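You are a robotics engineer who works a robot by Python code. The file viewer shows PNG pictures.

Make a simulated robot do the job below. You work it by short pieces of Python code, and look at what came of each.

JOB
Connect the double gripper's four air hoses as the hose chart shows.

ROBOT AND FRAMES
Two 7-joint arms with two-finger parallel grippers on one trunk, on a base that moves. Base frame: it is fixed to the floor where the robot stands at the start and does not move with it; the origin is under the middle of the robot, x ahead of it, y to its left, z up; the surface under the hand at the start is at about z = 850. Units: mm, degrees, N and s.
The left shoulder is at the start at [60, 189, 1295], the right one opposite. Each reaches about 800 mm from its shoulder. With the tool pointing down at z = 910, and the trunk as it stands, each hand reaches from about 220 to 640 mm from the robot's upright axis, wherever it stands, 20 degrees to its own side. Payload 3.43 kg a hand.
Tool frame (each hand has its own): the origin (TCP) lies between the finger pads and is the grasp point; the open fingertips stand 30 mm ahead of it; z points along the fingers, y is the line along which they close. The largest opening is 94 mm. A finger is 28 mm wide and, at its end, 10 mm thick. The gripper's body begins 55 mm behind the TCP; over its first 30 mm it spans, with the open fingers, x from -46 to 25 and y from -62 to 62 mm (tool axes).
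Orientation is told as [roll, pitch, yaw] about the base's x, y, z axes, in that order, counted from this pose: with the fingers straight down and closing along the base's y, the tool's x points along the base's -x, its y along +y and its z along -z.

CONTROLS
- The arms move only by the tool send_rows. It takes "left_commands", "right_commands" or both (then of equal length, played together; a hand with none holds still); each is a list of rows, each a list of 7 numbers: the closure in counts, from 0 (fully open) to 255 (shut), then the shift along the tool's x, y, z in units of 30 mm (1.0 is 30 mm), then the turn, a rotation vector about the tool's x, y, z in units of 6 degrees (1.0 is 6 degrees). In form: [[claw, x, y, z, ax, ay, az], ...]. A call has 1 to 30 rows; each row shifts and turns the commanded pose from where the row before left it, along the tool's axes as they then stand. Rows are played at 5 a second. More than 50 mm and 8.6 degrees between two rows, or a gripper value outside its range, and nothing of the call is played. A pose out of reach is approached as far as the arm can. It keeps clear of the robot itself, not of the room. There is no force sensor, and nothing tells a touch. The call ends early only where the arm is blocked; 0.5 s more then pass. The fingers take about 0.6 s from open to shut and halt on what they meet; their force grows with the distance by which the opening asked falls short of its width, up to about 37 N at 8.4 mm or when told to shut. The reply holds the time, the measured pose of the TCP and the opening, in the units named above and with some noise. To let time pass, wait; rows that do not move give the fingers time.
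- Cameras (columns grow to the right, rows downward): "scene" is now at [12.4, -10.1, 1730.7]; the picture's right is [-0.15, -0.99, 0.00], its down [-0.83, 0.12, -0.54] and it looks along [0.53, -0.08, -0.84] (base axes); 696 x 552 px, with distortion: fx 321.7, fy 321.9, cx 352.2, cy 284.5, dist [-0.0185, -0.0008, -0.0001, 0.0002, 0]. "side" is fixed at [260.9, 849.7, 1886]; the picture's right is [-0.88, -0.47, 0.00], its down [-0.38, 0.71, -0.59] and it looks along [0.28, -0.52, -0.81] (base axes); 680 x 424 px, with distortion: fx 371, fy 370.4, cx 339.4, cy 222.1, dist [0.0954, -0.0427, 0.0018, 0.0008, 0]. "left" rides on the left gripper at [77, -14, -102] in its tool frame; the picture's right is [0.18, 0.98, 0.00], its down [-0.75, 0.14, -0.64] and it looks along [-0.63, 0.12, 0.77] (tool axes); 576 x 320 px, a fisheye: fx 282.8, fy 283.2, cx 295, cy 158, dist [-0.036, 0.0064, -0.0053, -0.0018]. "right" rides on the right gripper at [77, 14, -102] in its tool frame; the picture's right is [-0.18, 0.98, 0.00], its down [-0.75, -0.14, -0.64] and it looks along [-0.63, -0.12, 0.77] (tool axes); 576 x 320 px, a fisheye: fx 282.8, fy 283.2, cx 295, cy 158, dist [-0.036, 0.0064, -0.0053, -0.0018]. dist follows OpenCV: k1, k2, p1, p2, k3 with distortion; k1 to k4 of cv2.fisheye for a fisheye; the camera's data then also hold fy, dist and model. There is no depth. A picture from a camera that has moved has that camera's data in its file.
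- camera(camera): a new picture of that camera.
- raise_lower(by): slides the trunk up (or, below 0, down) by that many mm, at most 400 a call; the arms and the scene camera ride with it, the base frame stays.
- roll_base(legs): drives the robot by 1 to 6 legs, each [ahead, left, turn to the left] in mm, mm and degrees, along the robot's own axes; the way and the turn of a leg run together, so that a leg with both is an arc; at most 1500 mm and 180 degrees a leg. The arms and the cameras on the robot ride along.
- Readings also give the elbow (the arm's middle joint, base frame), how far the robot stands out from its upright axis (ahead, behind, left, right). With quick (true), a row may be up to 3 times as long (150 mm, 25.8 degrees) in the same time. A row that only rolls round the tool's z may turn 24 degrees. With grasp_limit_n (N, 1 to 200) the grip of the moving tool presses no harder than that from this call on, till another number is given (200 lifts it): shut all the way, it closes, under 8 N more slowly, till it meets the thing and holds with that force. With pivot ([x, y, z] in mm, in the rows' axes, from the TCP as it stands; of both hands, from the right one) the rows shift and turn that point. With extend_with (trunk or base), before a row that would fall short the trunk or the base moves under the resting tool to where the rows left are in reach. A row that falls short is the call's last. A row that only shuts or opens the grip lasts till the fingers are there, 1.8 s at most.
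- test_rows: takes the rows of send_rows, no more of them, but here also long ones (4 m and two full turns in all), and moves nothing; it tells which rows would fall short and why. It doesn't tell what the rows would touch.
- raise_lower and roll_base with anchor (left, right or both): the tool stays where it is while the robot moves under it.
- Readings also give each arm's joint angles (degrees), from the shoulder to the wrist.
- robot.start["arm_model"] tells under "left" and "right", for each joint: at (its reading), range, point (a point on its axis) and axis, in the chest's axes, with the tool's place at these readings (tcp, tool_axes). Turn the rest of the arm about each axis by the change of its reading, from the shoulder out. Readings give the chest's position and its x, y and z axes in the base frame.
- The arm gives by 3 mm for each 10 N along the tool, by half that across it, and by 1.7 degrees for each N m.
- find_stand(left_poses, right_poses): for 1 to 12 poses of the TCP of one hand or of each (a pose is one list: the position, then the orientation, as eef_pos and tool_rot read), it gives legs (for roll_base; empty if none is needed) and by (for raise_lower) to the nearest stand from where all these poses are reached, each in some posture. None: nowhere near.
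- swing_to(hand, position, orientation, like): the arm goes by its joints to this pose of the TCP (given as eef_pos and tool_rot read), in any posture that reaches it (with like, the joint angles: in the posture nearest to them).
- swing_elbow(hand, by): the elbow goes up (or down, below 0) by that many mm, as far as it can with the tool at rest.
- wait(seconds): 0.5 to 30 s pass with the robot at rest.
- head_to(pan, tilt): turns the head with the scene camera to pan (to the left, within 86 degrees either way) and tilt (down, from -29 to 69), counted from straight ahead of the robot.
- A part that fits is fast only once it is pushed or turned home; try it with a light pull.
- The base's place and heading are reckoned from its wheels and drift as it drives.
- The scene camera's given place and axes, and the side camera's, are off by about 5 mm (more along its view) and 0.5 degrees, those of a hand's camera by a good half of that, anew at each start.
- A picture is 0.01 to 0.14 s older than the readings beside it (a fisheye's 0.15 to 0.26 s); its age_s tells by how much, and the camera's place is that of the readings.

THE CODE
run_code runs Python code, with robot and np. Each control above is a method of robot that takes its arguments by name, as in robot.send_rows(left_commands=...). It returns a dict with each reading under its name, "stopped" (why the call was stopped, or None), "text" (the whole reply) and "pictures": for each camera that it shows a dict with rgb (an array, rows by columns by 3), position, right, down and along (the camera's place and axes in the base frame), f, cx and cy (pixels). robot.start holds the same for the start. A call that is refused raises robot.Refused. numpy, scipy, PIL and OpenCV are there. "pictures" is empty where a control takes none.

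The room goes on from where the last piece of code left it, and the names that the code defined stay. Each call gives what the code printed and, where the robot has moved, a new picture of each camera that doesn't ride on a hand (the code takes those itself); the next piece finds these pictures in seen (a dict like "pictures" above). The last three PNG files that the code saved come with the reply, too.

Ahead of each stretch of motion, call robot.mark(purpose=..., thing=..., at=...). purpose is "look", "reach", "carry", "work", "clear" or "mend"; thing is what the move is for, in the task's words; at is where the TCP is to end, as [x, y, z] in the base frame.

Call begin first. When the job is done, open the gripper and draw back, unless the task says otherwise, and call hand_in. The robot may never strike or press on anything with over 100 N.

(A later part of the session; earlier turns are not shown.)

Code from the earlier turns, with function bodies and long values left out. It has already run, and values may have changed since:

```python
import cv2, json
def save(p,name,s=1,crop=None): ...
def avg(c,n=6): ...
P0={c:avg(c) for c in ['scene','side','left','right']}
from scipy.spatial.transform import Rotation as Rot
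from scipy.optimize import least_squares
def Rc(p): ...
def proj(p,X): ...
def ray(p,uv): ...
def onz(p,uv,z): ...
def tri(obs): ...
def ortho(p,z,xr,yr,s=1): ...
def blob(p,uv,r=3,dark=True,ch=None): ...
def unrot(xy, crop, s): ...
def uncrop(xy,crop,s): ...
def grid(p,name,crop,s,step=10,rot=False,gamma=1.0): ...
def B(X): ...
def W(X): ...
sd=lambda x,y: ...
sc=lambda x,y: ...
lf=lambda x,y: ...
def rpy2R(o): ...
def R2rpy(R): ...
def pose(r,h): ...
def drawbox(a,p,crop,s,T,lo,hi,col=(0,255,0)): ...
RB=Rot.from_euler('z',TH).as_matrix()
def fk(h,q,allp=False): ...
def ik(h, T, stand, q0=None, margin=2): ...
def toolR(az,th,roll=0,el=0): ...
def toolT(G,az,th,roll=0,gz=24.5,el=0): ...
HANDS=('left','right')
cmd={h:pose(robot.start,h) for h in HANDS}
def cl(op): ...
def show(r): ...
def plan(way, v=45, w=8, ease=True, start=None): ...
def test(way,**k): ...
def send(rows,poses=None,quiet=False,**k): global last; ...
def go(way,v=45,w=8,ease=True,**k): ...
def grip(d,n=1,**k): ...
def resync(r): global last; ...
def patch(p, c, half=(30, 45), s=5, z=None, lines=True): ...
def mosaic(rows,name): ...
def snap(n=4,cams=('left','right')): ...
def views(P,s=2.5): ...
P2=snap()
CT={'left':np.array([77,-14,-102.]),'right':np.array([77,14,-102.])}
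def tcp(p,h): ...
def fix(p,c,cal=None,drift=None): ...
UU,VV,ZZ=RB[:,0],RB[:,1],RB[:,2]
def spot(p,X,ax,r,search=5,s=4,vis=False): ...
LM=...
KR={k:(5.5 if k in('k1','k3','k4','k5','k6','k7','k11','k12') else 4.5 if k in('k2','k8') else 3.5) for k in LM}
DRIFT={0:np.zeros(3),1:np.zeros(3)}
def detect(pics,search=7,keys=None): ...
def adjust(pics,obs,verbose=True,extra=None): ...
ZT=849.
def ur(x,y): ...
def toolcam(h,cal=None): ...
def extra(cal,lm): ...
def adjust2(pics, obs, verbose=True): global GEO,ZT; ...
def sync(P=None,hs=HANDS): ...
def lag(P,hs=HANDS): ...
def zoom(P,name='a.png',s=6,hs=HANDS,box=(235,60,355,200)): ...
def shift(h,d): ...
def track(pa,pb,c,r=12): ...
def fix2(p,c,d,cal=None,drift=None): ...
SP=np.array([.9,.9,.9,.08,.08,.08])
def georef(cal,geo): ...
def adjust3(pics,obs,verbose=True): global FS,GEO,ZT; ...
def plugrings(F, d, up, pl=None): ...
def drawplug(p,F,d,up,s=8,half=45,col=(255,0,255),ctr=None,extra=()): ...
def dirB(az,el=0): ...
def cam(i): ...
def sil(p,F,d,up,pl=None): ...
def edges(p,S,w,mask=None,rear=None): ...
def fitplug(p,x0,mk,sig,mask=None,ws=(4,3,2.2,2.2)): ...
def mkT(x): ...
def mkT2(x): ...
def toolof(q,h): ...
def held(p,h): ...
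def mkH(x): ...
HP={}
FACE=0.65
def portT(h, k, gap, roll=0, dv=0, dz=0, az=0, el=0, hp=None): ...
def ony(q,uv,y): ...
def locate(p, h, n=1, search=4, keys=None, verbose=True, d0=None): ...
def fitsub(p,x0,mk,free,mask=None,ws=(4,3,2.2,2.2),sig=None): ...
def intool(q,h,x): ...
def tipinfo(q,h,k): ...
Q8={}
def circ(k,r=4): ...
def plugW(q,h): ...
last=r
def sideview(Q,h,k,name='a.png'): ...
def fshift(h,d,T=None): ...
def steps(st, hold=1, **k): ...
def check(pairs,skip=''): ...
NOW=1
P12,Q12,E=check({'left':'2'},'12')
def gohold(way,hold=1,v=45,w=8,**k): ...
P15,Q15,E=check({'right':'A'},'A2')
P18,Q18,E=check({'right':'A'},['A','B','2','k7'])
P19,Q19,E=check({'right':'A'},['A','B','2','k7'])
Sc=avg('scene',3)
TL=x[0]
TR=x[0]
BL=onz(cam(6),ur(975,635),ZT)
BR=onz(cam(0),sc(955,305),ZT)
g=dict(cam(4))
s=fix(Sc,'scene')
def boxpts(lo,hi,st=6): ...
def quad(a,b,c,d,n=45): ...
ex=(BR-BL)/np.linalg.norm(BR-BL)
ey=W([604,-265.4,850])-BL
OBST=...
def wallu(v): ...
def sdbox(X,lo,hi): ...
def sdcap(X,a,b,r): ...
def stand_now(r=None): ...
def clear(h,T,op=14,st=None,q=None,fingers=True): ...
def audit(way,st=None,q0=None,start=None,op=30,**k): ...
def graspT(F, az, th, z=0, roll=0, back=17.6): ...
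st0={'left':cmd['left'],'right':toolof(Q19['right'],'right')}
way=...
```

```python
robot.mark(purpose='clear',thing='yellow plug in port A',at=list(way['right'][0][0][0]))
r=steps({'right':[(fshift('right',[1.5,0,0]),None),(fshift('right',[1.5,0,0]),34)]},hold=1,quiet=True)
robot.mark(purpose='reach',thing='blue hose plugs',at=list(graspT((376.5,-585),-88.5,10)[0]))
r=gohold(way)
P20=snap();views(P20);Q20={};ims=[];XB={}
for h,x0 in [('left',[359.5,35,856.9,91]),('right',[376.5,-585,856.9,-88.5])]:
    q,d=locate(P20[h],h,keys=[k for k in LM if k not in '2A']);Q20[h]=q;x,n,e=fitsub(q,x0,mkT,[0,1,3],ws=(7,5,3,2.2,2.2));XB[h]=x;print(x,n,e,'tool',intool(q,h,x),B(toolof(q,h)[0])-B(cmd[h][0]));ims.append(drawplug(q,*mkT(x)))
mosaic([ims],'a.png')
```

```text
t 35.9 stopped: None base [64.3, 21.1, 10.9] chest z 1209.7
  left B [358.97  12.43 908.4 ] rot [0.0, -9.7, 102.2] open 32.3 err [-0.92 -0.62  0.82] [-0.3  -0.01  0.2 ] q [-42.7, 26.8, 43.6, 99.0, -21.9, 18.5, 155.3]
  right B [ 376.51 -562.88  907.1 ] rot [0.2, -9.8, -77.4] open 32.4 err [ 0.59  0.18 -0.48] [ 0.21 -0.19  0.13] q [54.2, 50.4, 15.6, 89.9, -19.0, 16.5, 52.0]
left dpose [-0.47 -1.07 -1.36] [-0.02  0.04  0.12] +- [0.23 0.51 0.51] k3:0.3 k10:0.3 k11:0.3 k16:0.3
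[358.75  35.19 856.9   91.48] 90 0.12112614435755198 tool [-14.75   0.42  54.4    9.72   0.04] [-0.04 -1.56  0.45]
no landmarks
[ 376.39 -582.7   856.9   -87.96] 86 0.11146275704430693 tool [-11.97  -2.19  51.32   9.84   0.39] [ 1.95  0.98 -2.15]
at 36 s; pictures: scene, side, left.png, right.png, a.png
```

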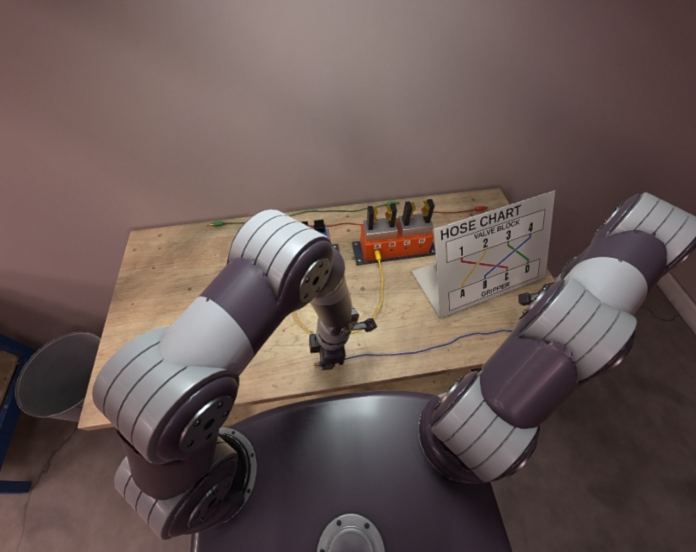

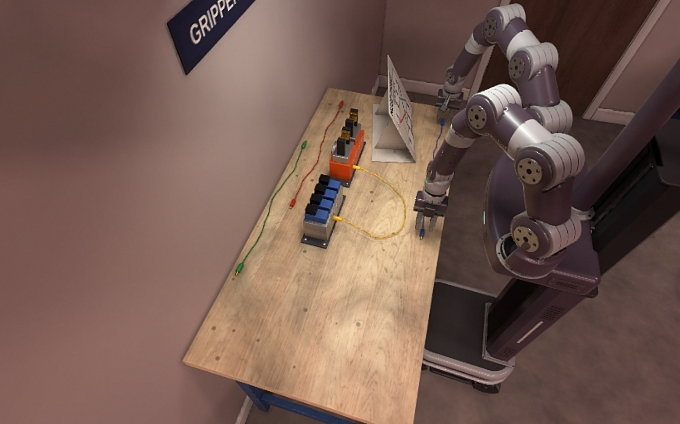

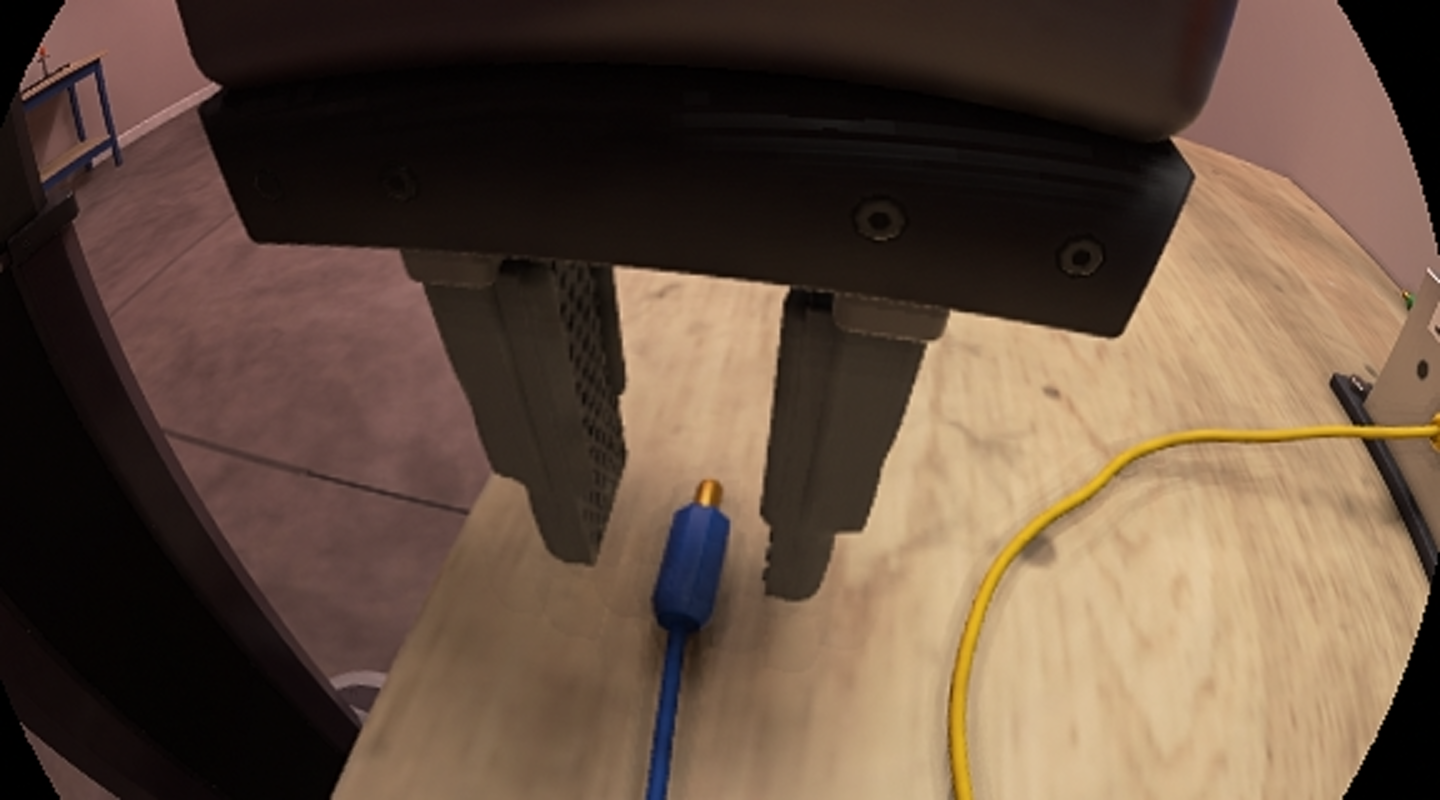

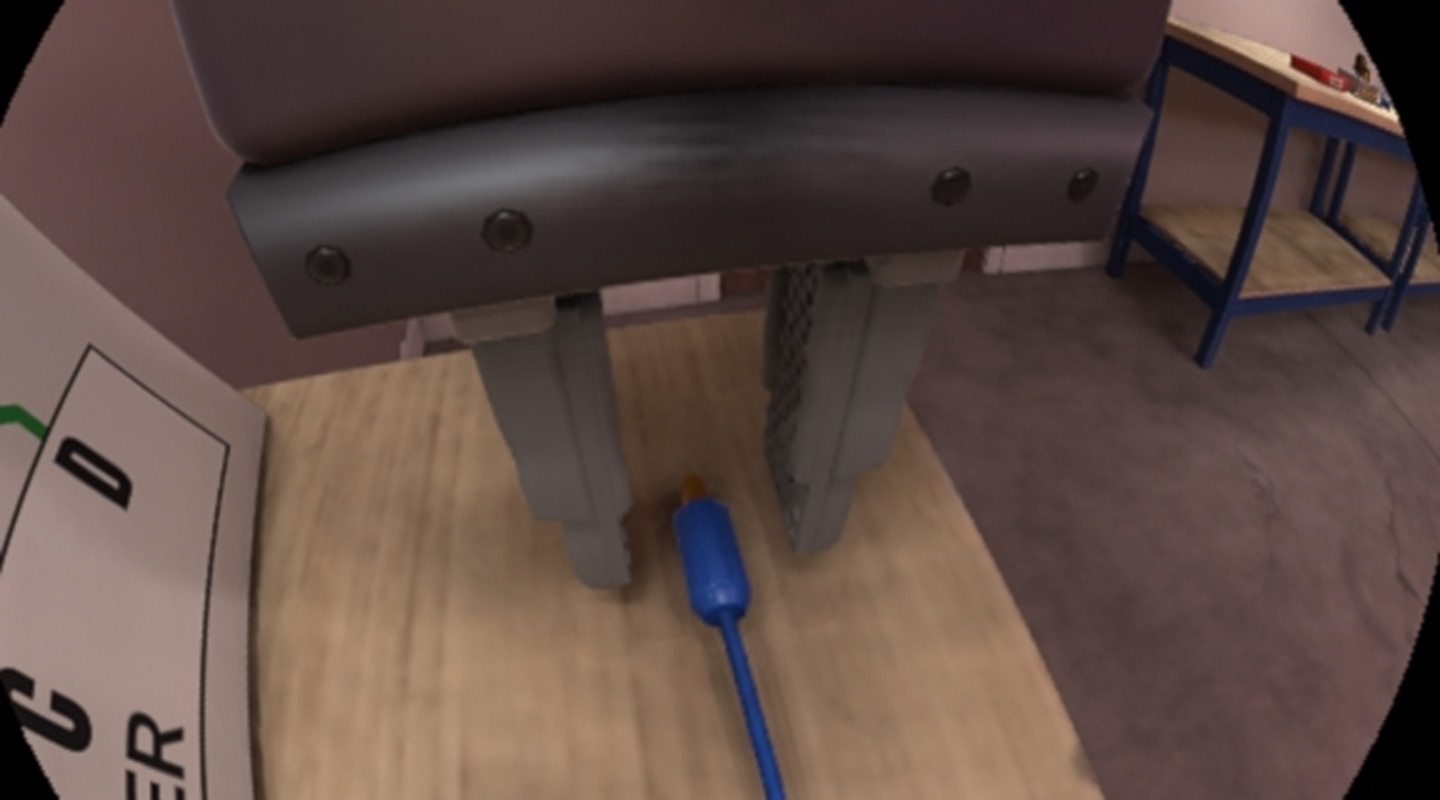

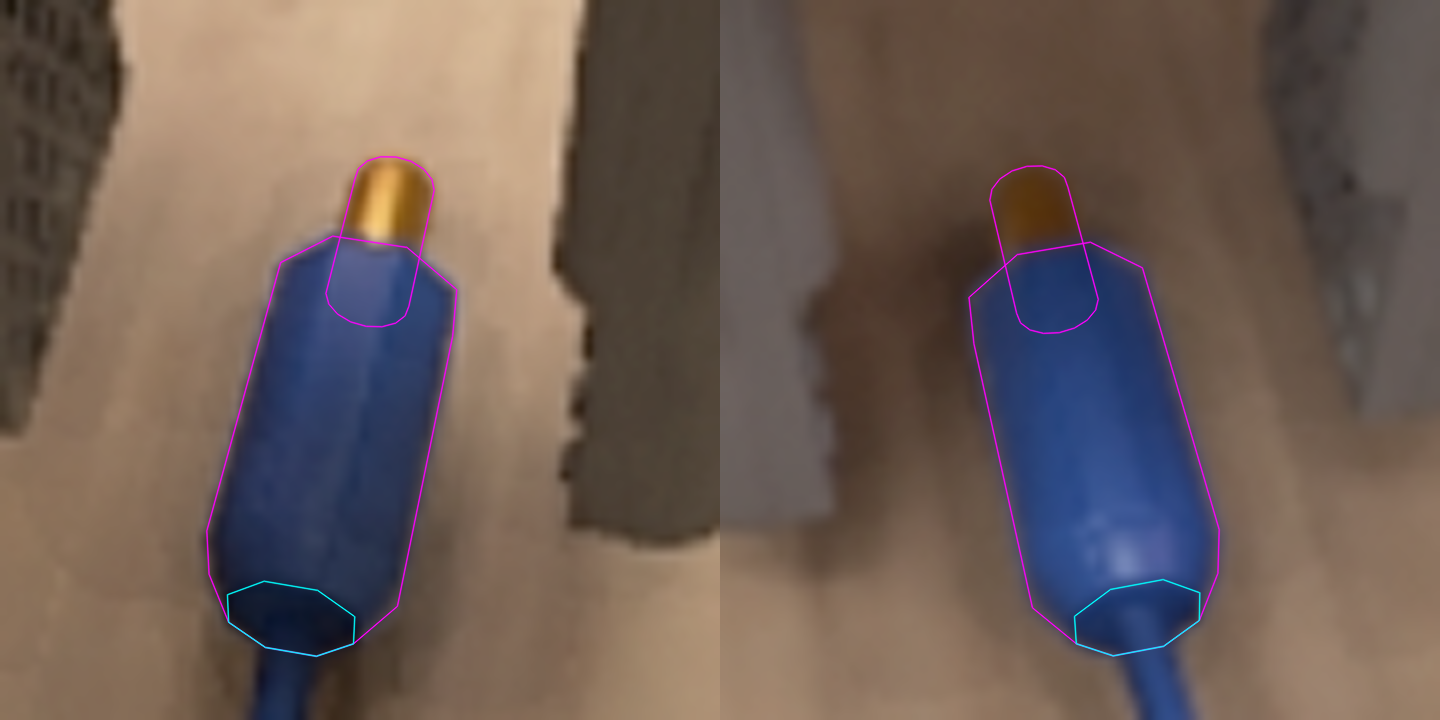

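```python
zl=(toolof(Q20['left'],'left')[0][2]*2+r['left_eef_pos'][2]+cmd['left'][0][2])/4
zr=(toolof(Q20['right'],'right')[0][2]+r['right_eef_pos'][2]+cmd['right'][0][2])/3
for h,z in (('left',zl),('right',zr)):
    P,R=toolof(Q20[h],h);P[2]=z;cmd[h]=(P,R)
way={'left':[(graspT(XB['left'][:2],XB['left'][3],10,z=-.8),23)],'right':[(graspT(XB['right'][:2]+[0,-.7],XB['right'][3],10,z=-.8),23)]}
r=gohold(way,v=12)
P21=snap();ims=[];Q21={};X21={}
for h in HANDS:
    q,d=locate(P21[h],h,keys=[k for k in LM if k not in '2A']);Q21[h]=q;x,n,e=fitsub(q,XB[h],mkT,[0,1,3],ws=(5,3,2.2,2.2));X21[h]=x;HP[h]=intool(q,h,x);print(x,n,e,'tool',HP[h],B(toolof(q,h)[0]));ims.append(drawplug(q,*mkT(x)))
mosaic([ims],'a.png')
```

```text
t 37.1 stopped: None base [64.3, 21.1, 10.9] chest z 1209.8
  left B [358.72  15.34 881.9 ] rot [0.0, -10.1, 102.2] open 22.5 err [-0.6   2.09  1.12] [ 0.1   0.   -0.28] q [-42.7, 30.5, 46.7, 94.7, -25.7, 16.7, 159.3]
  right B [ 373.62 -564.15  883.  ] rot [0.0, -10.2, -76.7] open 22.6 err [-2.   -2.69  2.22] [-0.2  -0.01  0.26] q [54.3, 53.4, 17.4, 87.2, -23.2, 14.4, 55.5]
left dpose [-0.24 -0.94 -1.31] [-0.    0.01  0.09] +- [0.26 0.56 0.52] k3:0.1 k11:0.3 k16:0.0
[359.15  35.09 856.9   92.16] 95 0.197889533059036 tool [-14.96  -0.57  27.17  10.17   0.78] [359.08  15.56 881.  ]
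no landmarks
[ 375.88 -584.36  856.9   -88.48] 84 0.09198698277596662 tool [-15.63  -0.03  28.16  10.25  -0.67] [ 375.14 -563.99  881.83]
at 37 s; pictures: scene, side, a.png
```

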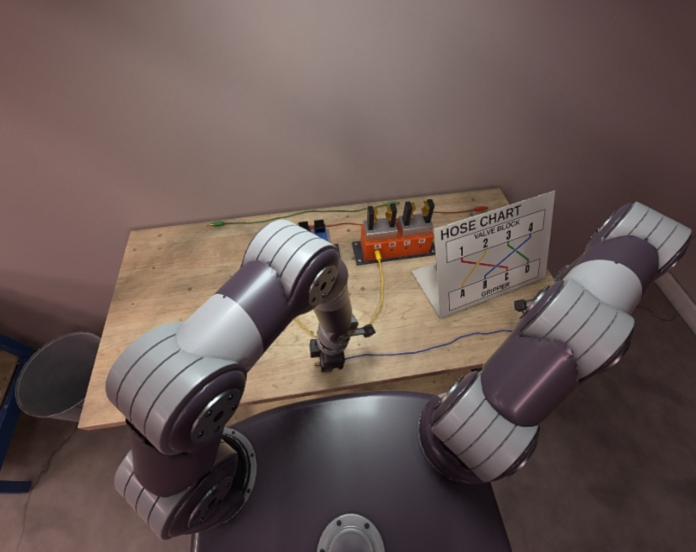

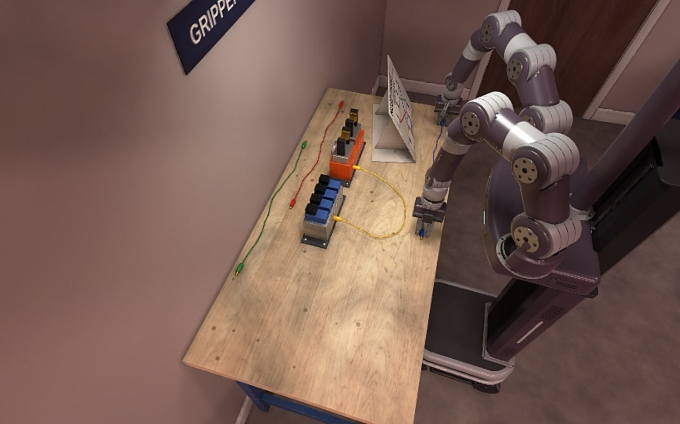

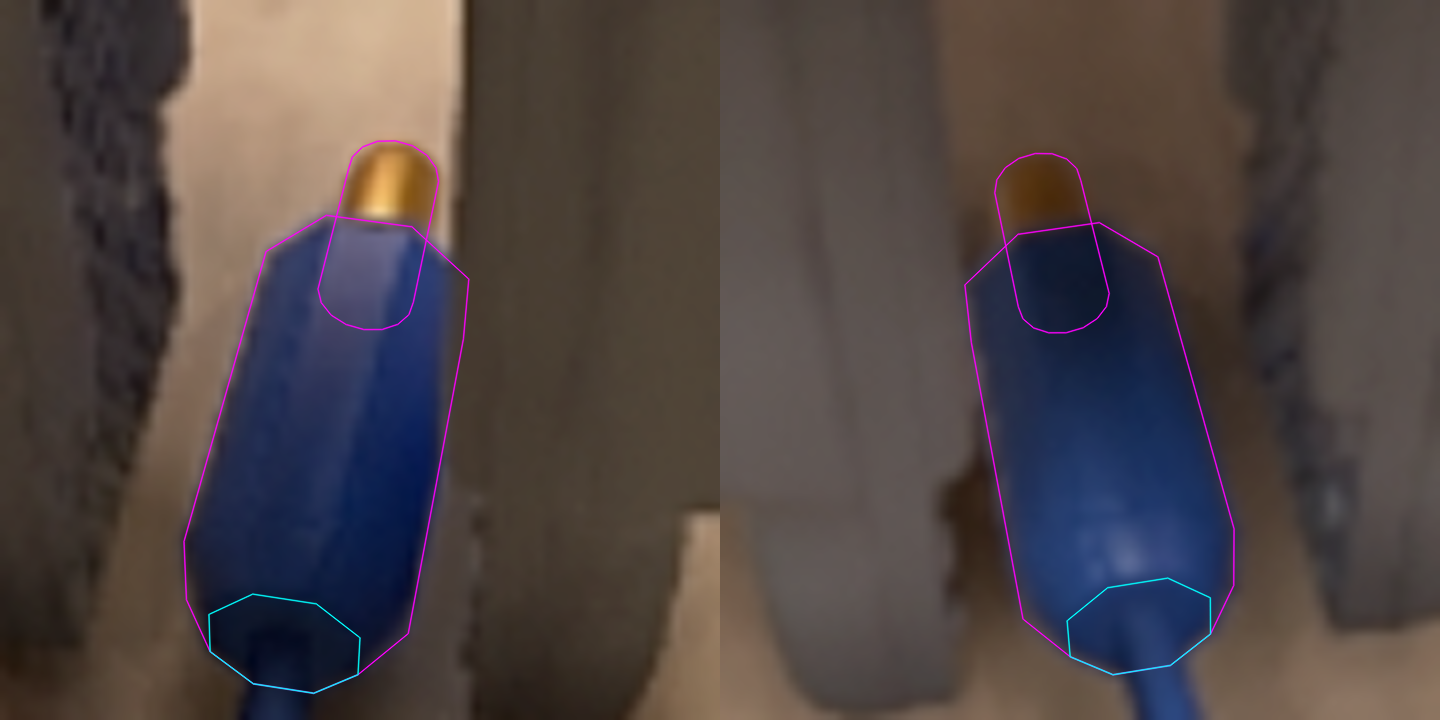

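```python
r=steps({'left':[((cmd['left'][0]-3.1*dirB(91.5)+[0,0,.3],cmd['left'][1]),22),((cmd['left'][0]-3.1*dirB(91.5),cmd['left'][1]),20.5)],
         'right':[((cmd['right'][0]-2.4*dirB(-88)+[0,0,.3],cmd['right'][1]),22),((cmd['right'][0]-2.4*dirB(-88),cmd['right'][1]),20.5)]},hold=2)
P22=snap();ims=[];Q22={}
for h in HANDS:
    q,d=locate(P22[h],h,keys=[k for k in LM if k not in '2A']);Q22[h]=q;x,n,e=fitsub(q,X21[h],mkT,[0,1,3],ws=(4,3,2.2,2.2));HP[h]=intool(q,h,x);print(x,n,e,'tool',HP[h],B(toolof(q,h)[0]));ims.append(drawplug(q,*mkT(x)))
if all(-19.8<HP[h][0]<-16.5 for h in HANDS):
    r=grip({'left':0,'right':0});P23=snap()
    for h in HANDS:
        x=HP[h].copy();x[1]=0;x[4]=0;ims.append(drawplug(held(P23[h],h),*mkH(x)));print(B(tcp(P23[h],h)[0]))
    mosaic([ims[:2],ims[2:]],'a.png')
else: mosaic([ims],'a.png')
```

```text
t 38.0 stopped: None base [64.3, 21.1, 10.9] chest z 1209.7
  left B [358.32  13.27 883.7 ] rot [0.1, -10.5, 102.4] open 20.5 err [-1.09  3.12  2.92] [ 0.5   0.11 -0.06] q [-43.3, 30.9, 46.3, 94.3, -25.2, 17.5, 159.5]
  right B [ 372.8  -561.04  882.2 ] rot [0.1, -10.4, -76.8] open 20.2 err [-2.73 -1.98  1.42] [-0.4  -0.11  0.18] q [54.2, 52.8, 18.1, 87.5, -24.5, 13.9, 57.0]
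left dpose [ 0.26 -0.95 -1.11] [-0.    0.    0.08] +- [0.27 0.58 0.52] k3:0.2 k16:0.3
[359.15  35.07 856.9   91.86] 68 0.14353732010009052 tool [-18.13  -0.92  28.17  10.63   0.38] [358.83  12.04 881.24]
no landmarks
[ 375.52 -581.68  856.9   -89.06] 73 0.18012165652191048 tool [-16.87   0.25  27.72  10.47  -1.31] [ 374.41 -560.08  881.09]
t 38.6 stopped: None base [64.3, 21.0, 10.9] chest z 1209.7
  left B [358.42  12.74 883.6 ] rot [0.1, -10.1, 102.4] open 12.5 err [-0.99  2.59  2.82] [ 0.1   0.1  -0.06] q [-43.2, 30.9, 46.2, 94.5, -24.8, 17.0, 158.9]
  right B [ 373.09 -561.1   882.1 ] rot [0.1, -9.9, -76.8] open 12.5 err [-2.44 -2.03  1.32] [ 0.1  -0.09  0.18] q [54.4, 53.2, 17.3, 87.9, -22.4, 14.2, 54.7]
[359.71  11.59 883.08]
[ 372.99 -561.89  881.94]
at 39 s; pictures: scene, side, a.png
```

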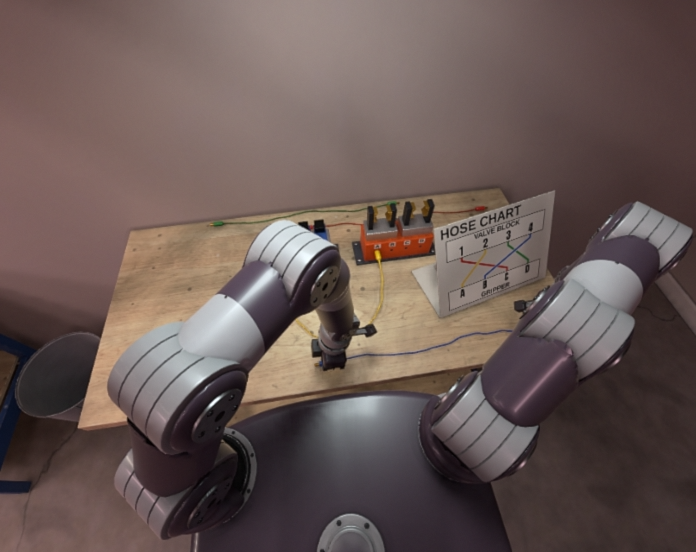

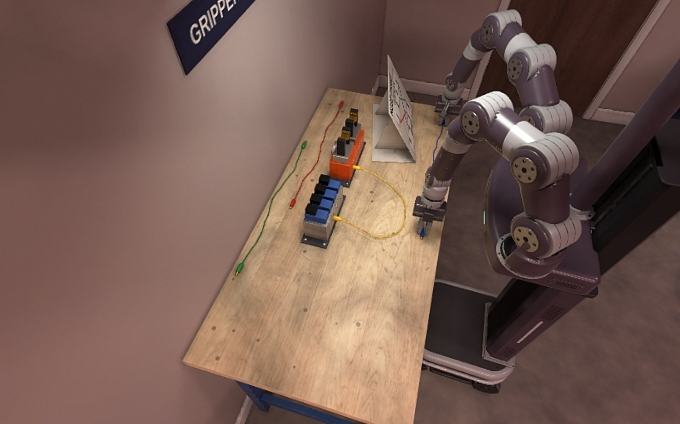

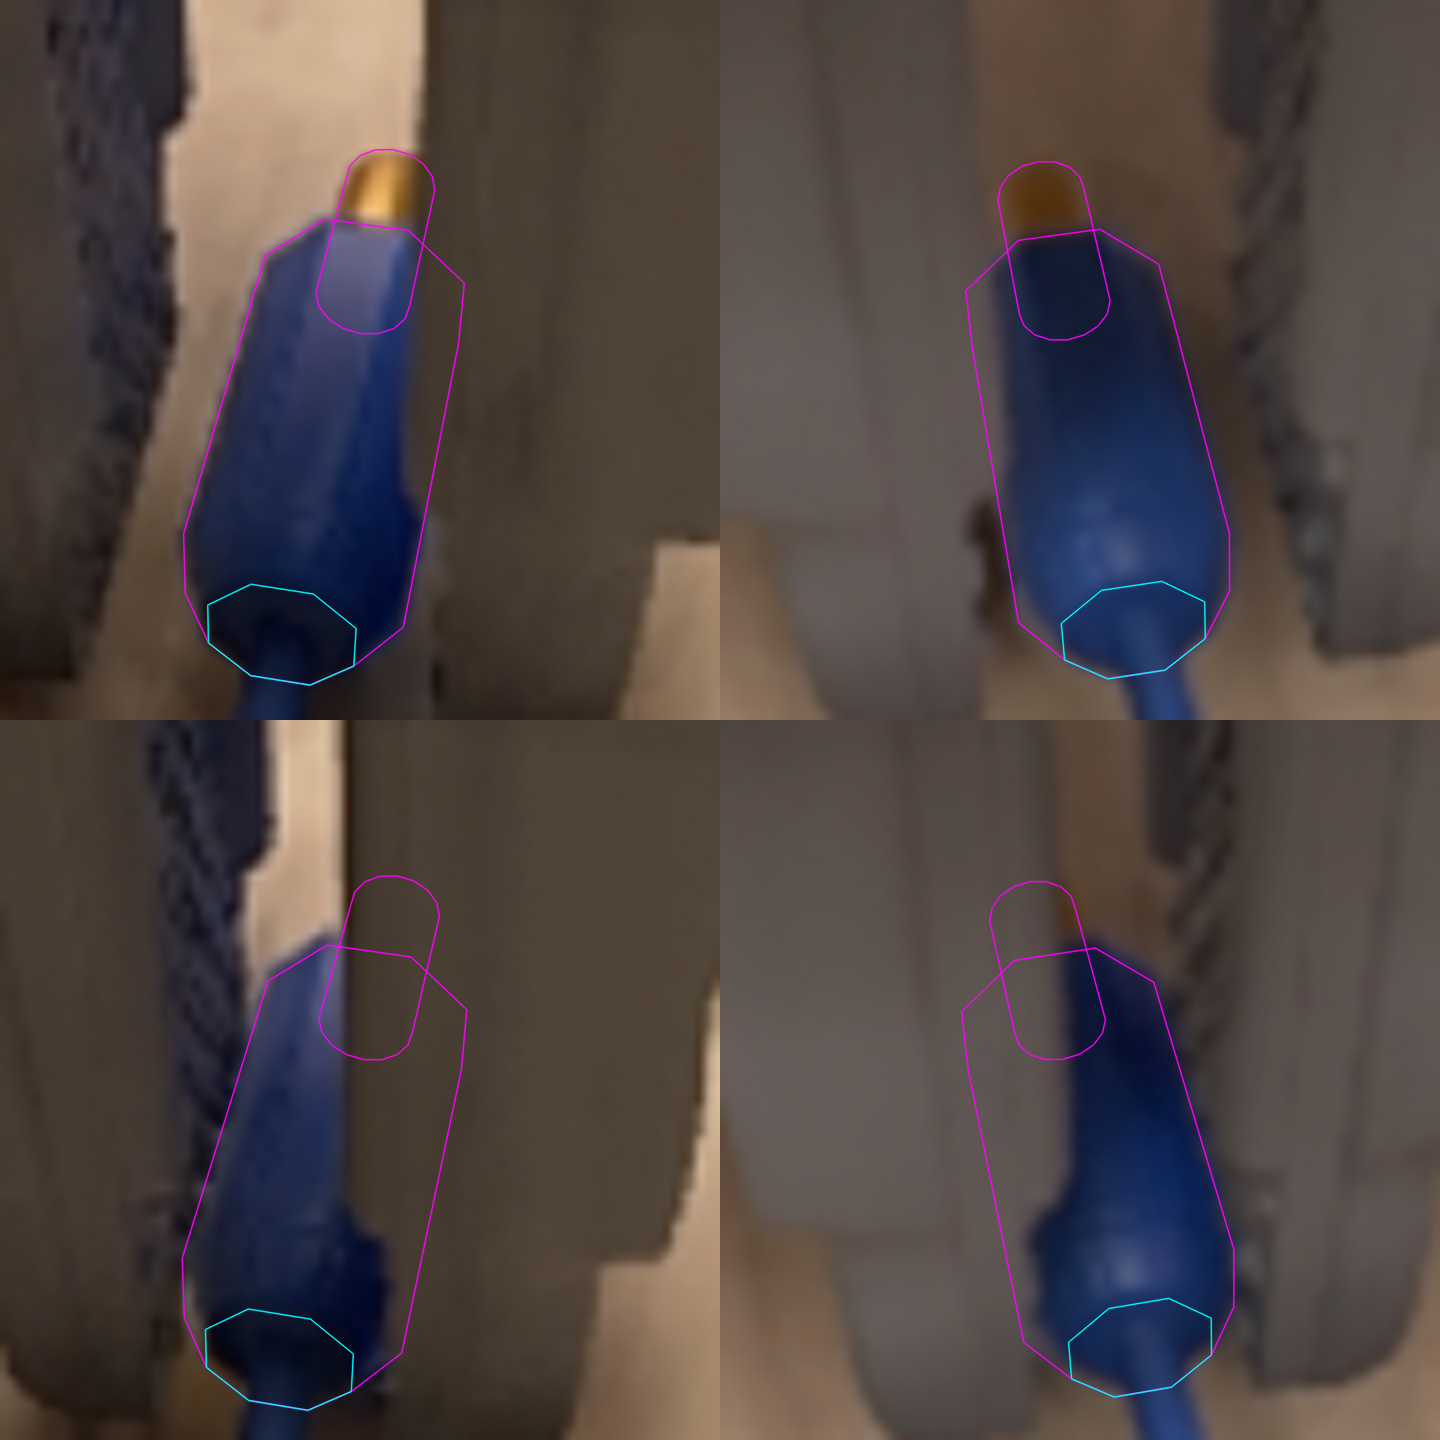

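```python
FV=dirB(FACE+90);FU=dirB(FACE)
def rect(q,X,ax,H,s=3):
    g=(np.arange(int(2*H*s)+1)-H*s)/s;A,Bb=np.meshgrid(g,g,indexing='ij')
    if (X-q['position'])@q['along']<30: return None
    uv=proj(q,X+A.reshape(-1,1)*ax[0]+Bb.reshape(-1,1)*ax[1]).reshape(A.shape+(2,)).astype(np.float32);h,w=q['rgb'].shape[:2]
    if uv.min()<1 or uv[...,0].max()>w-2 or uv[...,1].max()>h-2: return None
    return cv2.remap(q['rgb'].astype(np.float32),uv[...,0],uv[...,1],cv2.INTER_CUBIC)
refs={'1':cam(1),'2':Q15['left'],'3':Q8['left'],'4':Q8['left'],'A':cam(14),'B':cam(14),'C':Q18['right'],'D':Q18['right']}
TPL={k:(LM[k]+22*ZZ,rect(q,LM[k]+22*ZZ,(-ZZ,-FV),12)) for k,q in refs.items()}
mosaic([[cv2.resize(np.clip(t,0,255).astype(np.uint8),None,fx=2.4,fy=2.4) for _,t in TPL.values()]],'a.png')
def labelobs(q,k,search=4):
    X,t=TPL[k];im=rect(q,X,(-ZZ,-FV),12+search)
    if im is None: return None
    f=lambda a:cv2.GaussianBlur(a[...,1],(0,0),2.0)
    c=cv2.matchTemplate(f(im),f(t),cv2.TM_CCOEFF_NORMED);i,j=np.unravel_index(c.argmax(),c.shape)
    if c[i,j]<.8 or i in(0,c.shape[0]-1) or j in(0,c.shape[1]-1): return None
    di=.5*(c[i-1,j]-c[i+1,j])/(c[i-1,j]-2*c[i,j]+c[i+1,j]);dj=.5*(c[i,j-1]-c[i,j+1])/(c[i,j-1]-2*c[i,j]+c[i,j+1])
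    o=(np.array([i+di,j+dj])-search*3)/3
    return proj(q,X-o[0]*ZZ-o[1]*FV)[0],o,c[i,j]
for k in TPL:
    print(k,[(n,labelobs(q,k)[1].round(1),round(float(labelobs(q,k)[2]),2)) for n,q in [('1',cam(1)),('2',cam(2)),('5',cam(5)),('6',cam(6)),('8',cam(8)),('14',cam(14)),('8l',Q8['left']),('8r',Q8['right']),('15l',Q15['left']),('15r',Q15['right']),('18l',Q18['left']),('18r',Q18['right']),('12l',Q12['left'])] if labelobs(q,k)])
HP['left']=np.array([-18.3,0,27.5,10.1,0]);HP['right']=np.array([-17.4,0,27.8,10.1,0])
cmd['left']=(cmd['left'][0]+W([-.3,2.2,.3]),cmd['left'][1]);cmd['right']=(cmd['right'][0]+W([-1.8,-1.8,0]),cmd['right'][1])
way={'left':[(toolT([362,15,895],86,10),None),(toolT([420,10,975],55,4),None),(toolT([525,-4,970],15,7),None),(portT('left','4',45,dz=12),None),(portT('left','4',17.5),None)],
     'right':[(toolT([378,-528,900],-81,9),None),(toolT([398,-300,980],-45,1),None),(toolT([500,-192,970],-8,6),None),(portT('right','B',45,dz=12,dv=4),None),(portT('right','B',17.5),None)]}
audit(way,op=14,v=42);test(way,v=42)
print(clear('right',portT('right','B',0)),clear('left',portT('left','4',0)))
```

```text
1 [('1', array([0., 0.]), 1.0), ('2', array([-0.6,  0.1]), 0.92)]
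2 [('15l', array([0., 0.]), 1.0), ('18l', array([ 0. , -0.1]), 0.99)]
3 [('8l', array([0., 0.]), 1.0), ('8r', array([0.2, 0.1]), 0.82), ('12l', array([-0.1, -0.1]), 0.96)]
4 [('1', array([-0.4,  0.2]), 0.81), ('5', array([-0.,  0.]), 0.89), ('6', array([0.2, 0.1]), 0.86), ('8l', array([0., 0.]), 1.0), ('8r', array([0.2, 0.1]), 0.94), ('15r', array([0. , 0.1]), 0.95), ('18r', array([0.1, 0.1]), 0.96), ('12l', array([-0.1,  0.1]), 0.99)]
A [('2', array([-0.2,  0.3]), 0.91), ('5', array([-0.1,  0.2]), 0.95), ('6', array([0.1, 0.2]), 0.93), ('8', array([ 0., -0.]), 1.0), ('14', array([0.1, 0. ]), 1.0), ('15l', array([0. , 0.3]), 0.96)]
B [('1', array([0.1, 0.2]), 0.89), ('2', array([0.6, 0.3]), 0.88), ('5', array([0. , 0.1]), 0.92), ('6', array([0.6, 0.2]), 0.85), ('8', array([0.1, 0. ]), 0.98), ('14', array([0., 0.]), 1.0)]
C [('1', array([ 0.5, -0. ]), 0.84), ('2', array([-0.1, -0.2]), 0.81), ('5', array([-0.3, -0.2]), 0.86), ('6', array([ 0.2, -0. ]), 0.87), ('15r', array([ 0.3, -0.1]), 0.92), ('18l', array([0.1, 0.3]), 0.81), ('18r', array([ 0.1, -0. ]), 1.0)]
D [('1', array([-0.7, -0.2]), 0.82), ('2', array([-0.1,  0. ]), 0.81), ('6', array([-0.1,  0.1]), 0.87), ('15r', array([-0.1,  0.1]), 0.99), ('18r', array([ 0.1, -0. ]), 1.0)]
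left 18 rows {'chart': (208, 'j6', 16), 'valve': (17, 'bump', 17), 'orange': (83, 'housing', 17), 'wall': (267, 'bump', 17)} ik err 0.0 j6 [18. 32.] q end [-24.  57.  16.  66.  -8.  32.  32.]
right 18 rows {'chart': (18, 'j6', 17), 'valve': (135, 'housing', 17), 'orange': (20, 'f-', 17), 'wall': (266, 'bump', 17)} ik err 0.0 j6 [13. 21.] q end [ 4. 55.  8. 85.  2. 21. -6.]
18 rows; every row is in reach
{'chart': (23, 'j6'), 'valve': (133, 'housing'), 'orange': (3, 'f-'), 'wall': (248, 'bump')} {'chart': (209, 'j6'), 'valve': (3, 'f-'), 'orange': (77, 'housing'), 'wall': (249, 'bump')}
at 39 s; pictures: scene, side, a.png
```

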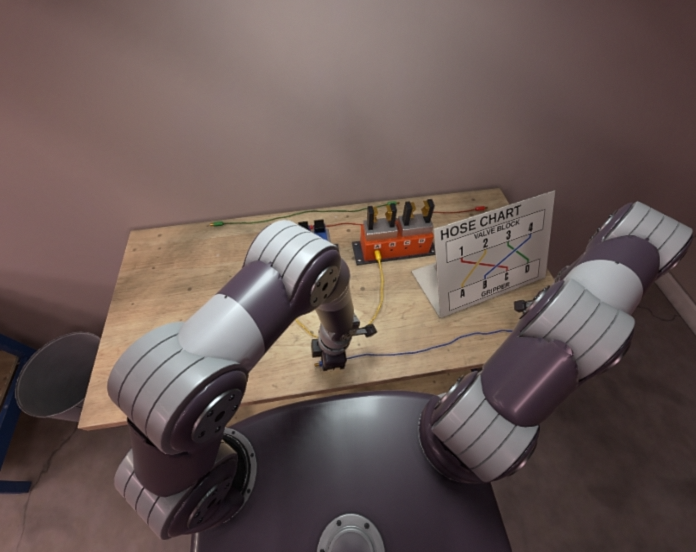

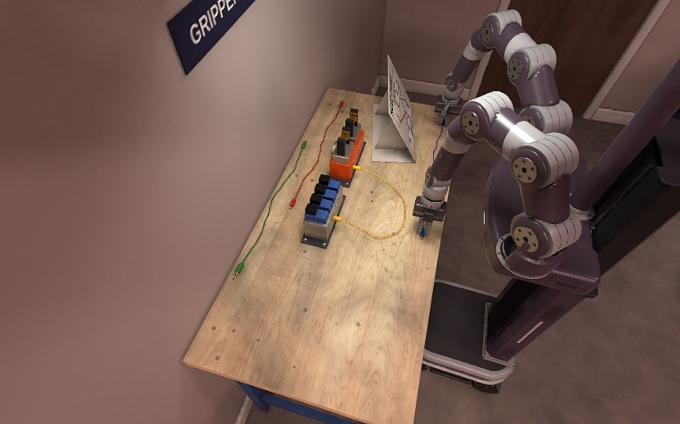

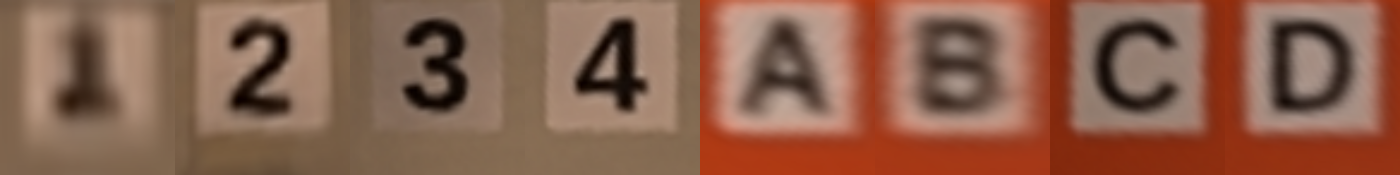

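```python
USED=set('2A')
def locate(p,h,n=None,search=4,keys=None,verbose=True,d0=None,skip=(),sp=None):
    d=np.zeros(6) if d0 is None else np.array(d0,float);dr=DRIFT[NOW if n is None else n];sp=SP if sp is None else sp
    for it in range(3):
        q=fix2(p,h,d,drift=dr);ob=[];se=search if it==0 else 2
        for k in (keys or LM):
            X=LM[k];kn=k[0]=='k'
            if not kn:
                if -(X-q['position'])@UU/np.linalg.norm(X-q['position'])>-.3: continue
                if 'L'+k not in skip:
                    o=labelobs(q,k,max(se,3))
                    if o: ob.append(('L'+k,TPL[k][0],o[0],.25 if o[2]>.9 and k!='1' else .5))
            if k in USED or k in skip: continue
            o=spot(q,X,(UU,VV) if kn else (ZZ,FV),KR[k] if kn else 4,se)
            if o is None: continue
            if kn and (o['con']<.07 or o['ring']>1.1*o['con'] or o['col'][0]<1.1*o['col'][2]+10 or o['col'][0]<90): continue
            if not kn and (o['con']<.2 or o['ring']>.5*o['con'] or o['col'][0]<60): continue
            ob.append((k,X,o['uv'],.25))
        if not ob: print(h,'no landmarks');return q,d
        XX=np.array([o[1] for o in ob]);U=np.array([o[2] for o in ob]);Sg=np.array([[o[3]] for o in ob])
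        def f(d):
            e=(proj(fix2(p,h,d,drift=dr),XX)-U)/Sg;m=np.hypot(*e.T)[:,None];c=6 if it==0 else 2;e=e*np.sqrt(np.log1p((m/c)**2)*c*c)/np.maximum(m,1e-9)
            return np.r_[e.ravel(),d/sp]
        s=least_squares(f,d);d=s.x
    q=fix2(p,h,d,drift=dr);sg=np.sqrt(np.diag(np.linalg.inv(s.jac.T@s.jac)))
    if verbose: print(h,'dpose',B(d[:3]),d[3:],'+-',sg[:3],' '.join(f'{k}:{np.linalg.norm(proj(q,X)[0]-u):.1f}' for k,X,u,_ in ob))
    return q,d
def check(pairs,hs=HANDS,skip=()):
    P=snap(cams=hs);Q={};E={}
    for h in hs:
        Q[h],d=locate(P[h],h,skip=list(pairs.values())+list(skip))
        if h in pairs: E[h]=tipinfo(Q[h],h,pairs[h])
    return P,Q,E
robot.mark(purpose='carry',thing='blue hose to port 4 and port B',at=list(portT('left','4',0)[0]))
r=gohold(way,v=42)
PR={'left':'4','right':'B'}
P24,Q24,E=check(PR);views(P24)
mosaic([[drawplug(Q24[h],*plugW(Q24[h],h),extra=[circ(PR[h])]) for h in HANDS]],'a.png')
```

```text
t 42.8 stopped: None base [64.3, 21.1, 10.9] chest z 1203.0
  left B [613.98 -12.07 925.3 ] rot [0.2, -10.2, 11.5] open 12.5 err [-0.6  -3.02  1.06] [ 0.2  -0.1  -0.11] q [-24.8, 54.5, 18.1, 66.7, -8.9, 31.7, 32.7]
  right B [ 617.49 -211.51  923.2 ] rot [0.0, -10.1, 11.5] open 12.5 err [-0.3  -0.51 -1.37] [-0.    0.   -0.15] q [3.7, 51.5, 13.1, 83.9, 1.7, 21.4, -5.8]
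left dpose [ 1.29  0.66 -0.41] [0.06 0.04 0.06] +- [0.14 0.2  0.13] k4:4.0 k11:0.1 k12:0.2 k13:0.1 k14:0.3 k16:0.1 L1:0.0 1:0.1 L2:0.5 LA:0.1 LB:0.1
left 4 tip-port (in,left,up) [-4.05 -2.71 -0.23] axis az,el [-0.06  0.19]
right dpose [0.99 0.01 0.09] [ 0.04  0.01 -0.02] +- [0.42 0.23 0.32] LA:1.2 D:0.1
right B tip-port (in,left,up) [-5.14 -0.94 -1.99] axis az,el [-0.15 -0.07]
at 43 s; pictures: scene, side, left.png, right.png, a.png
```

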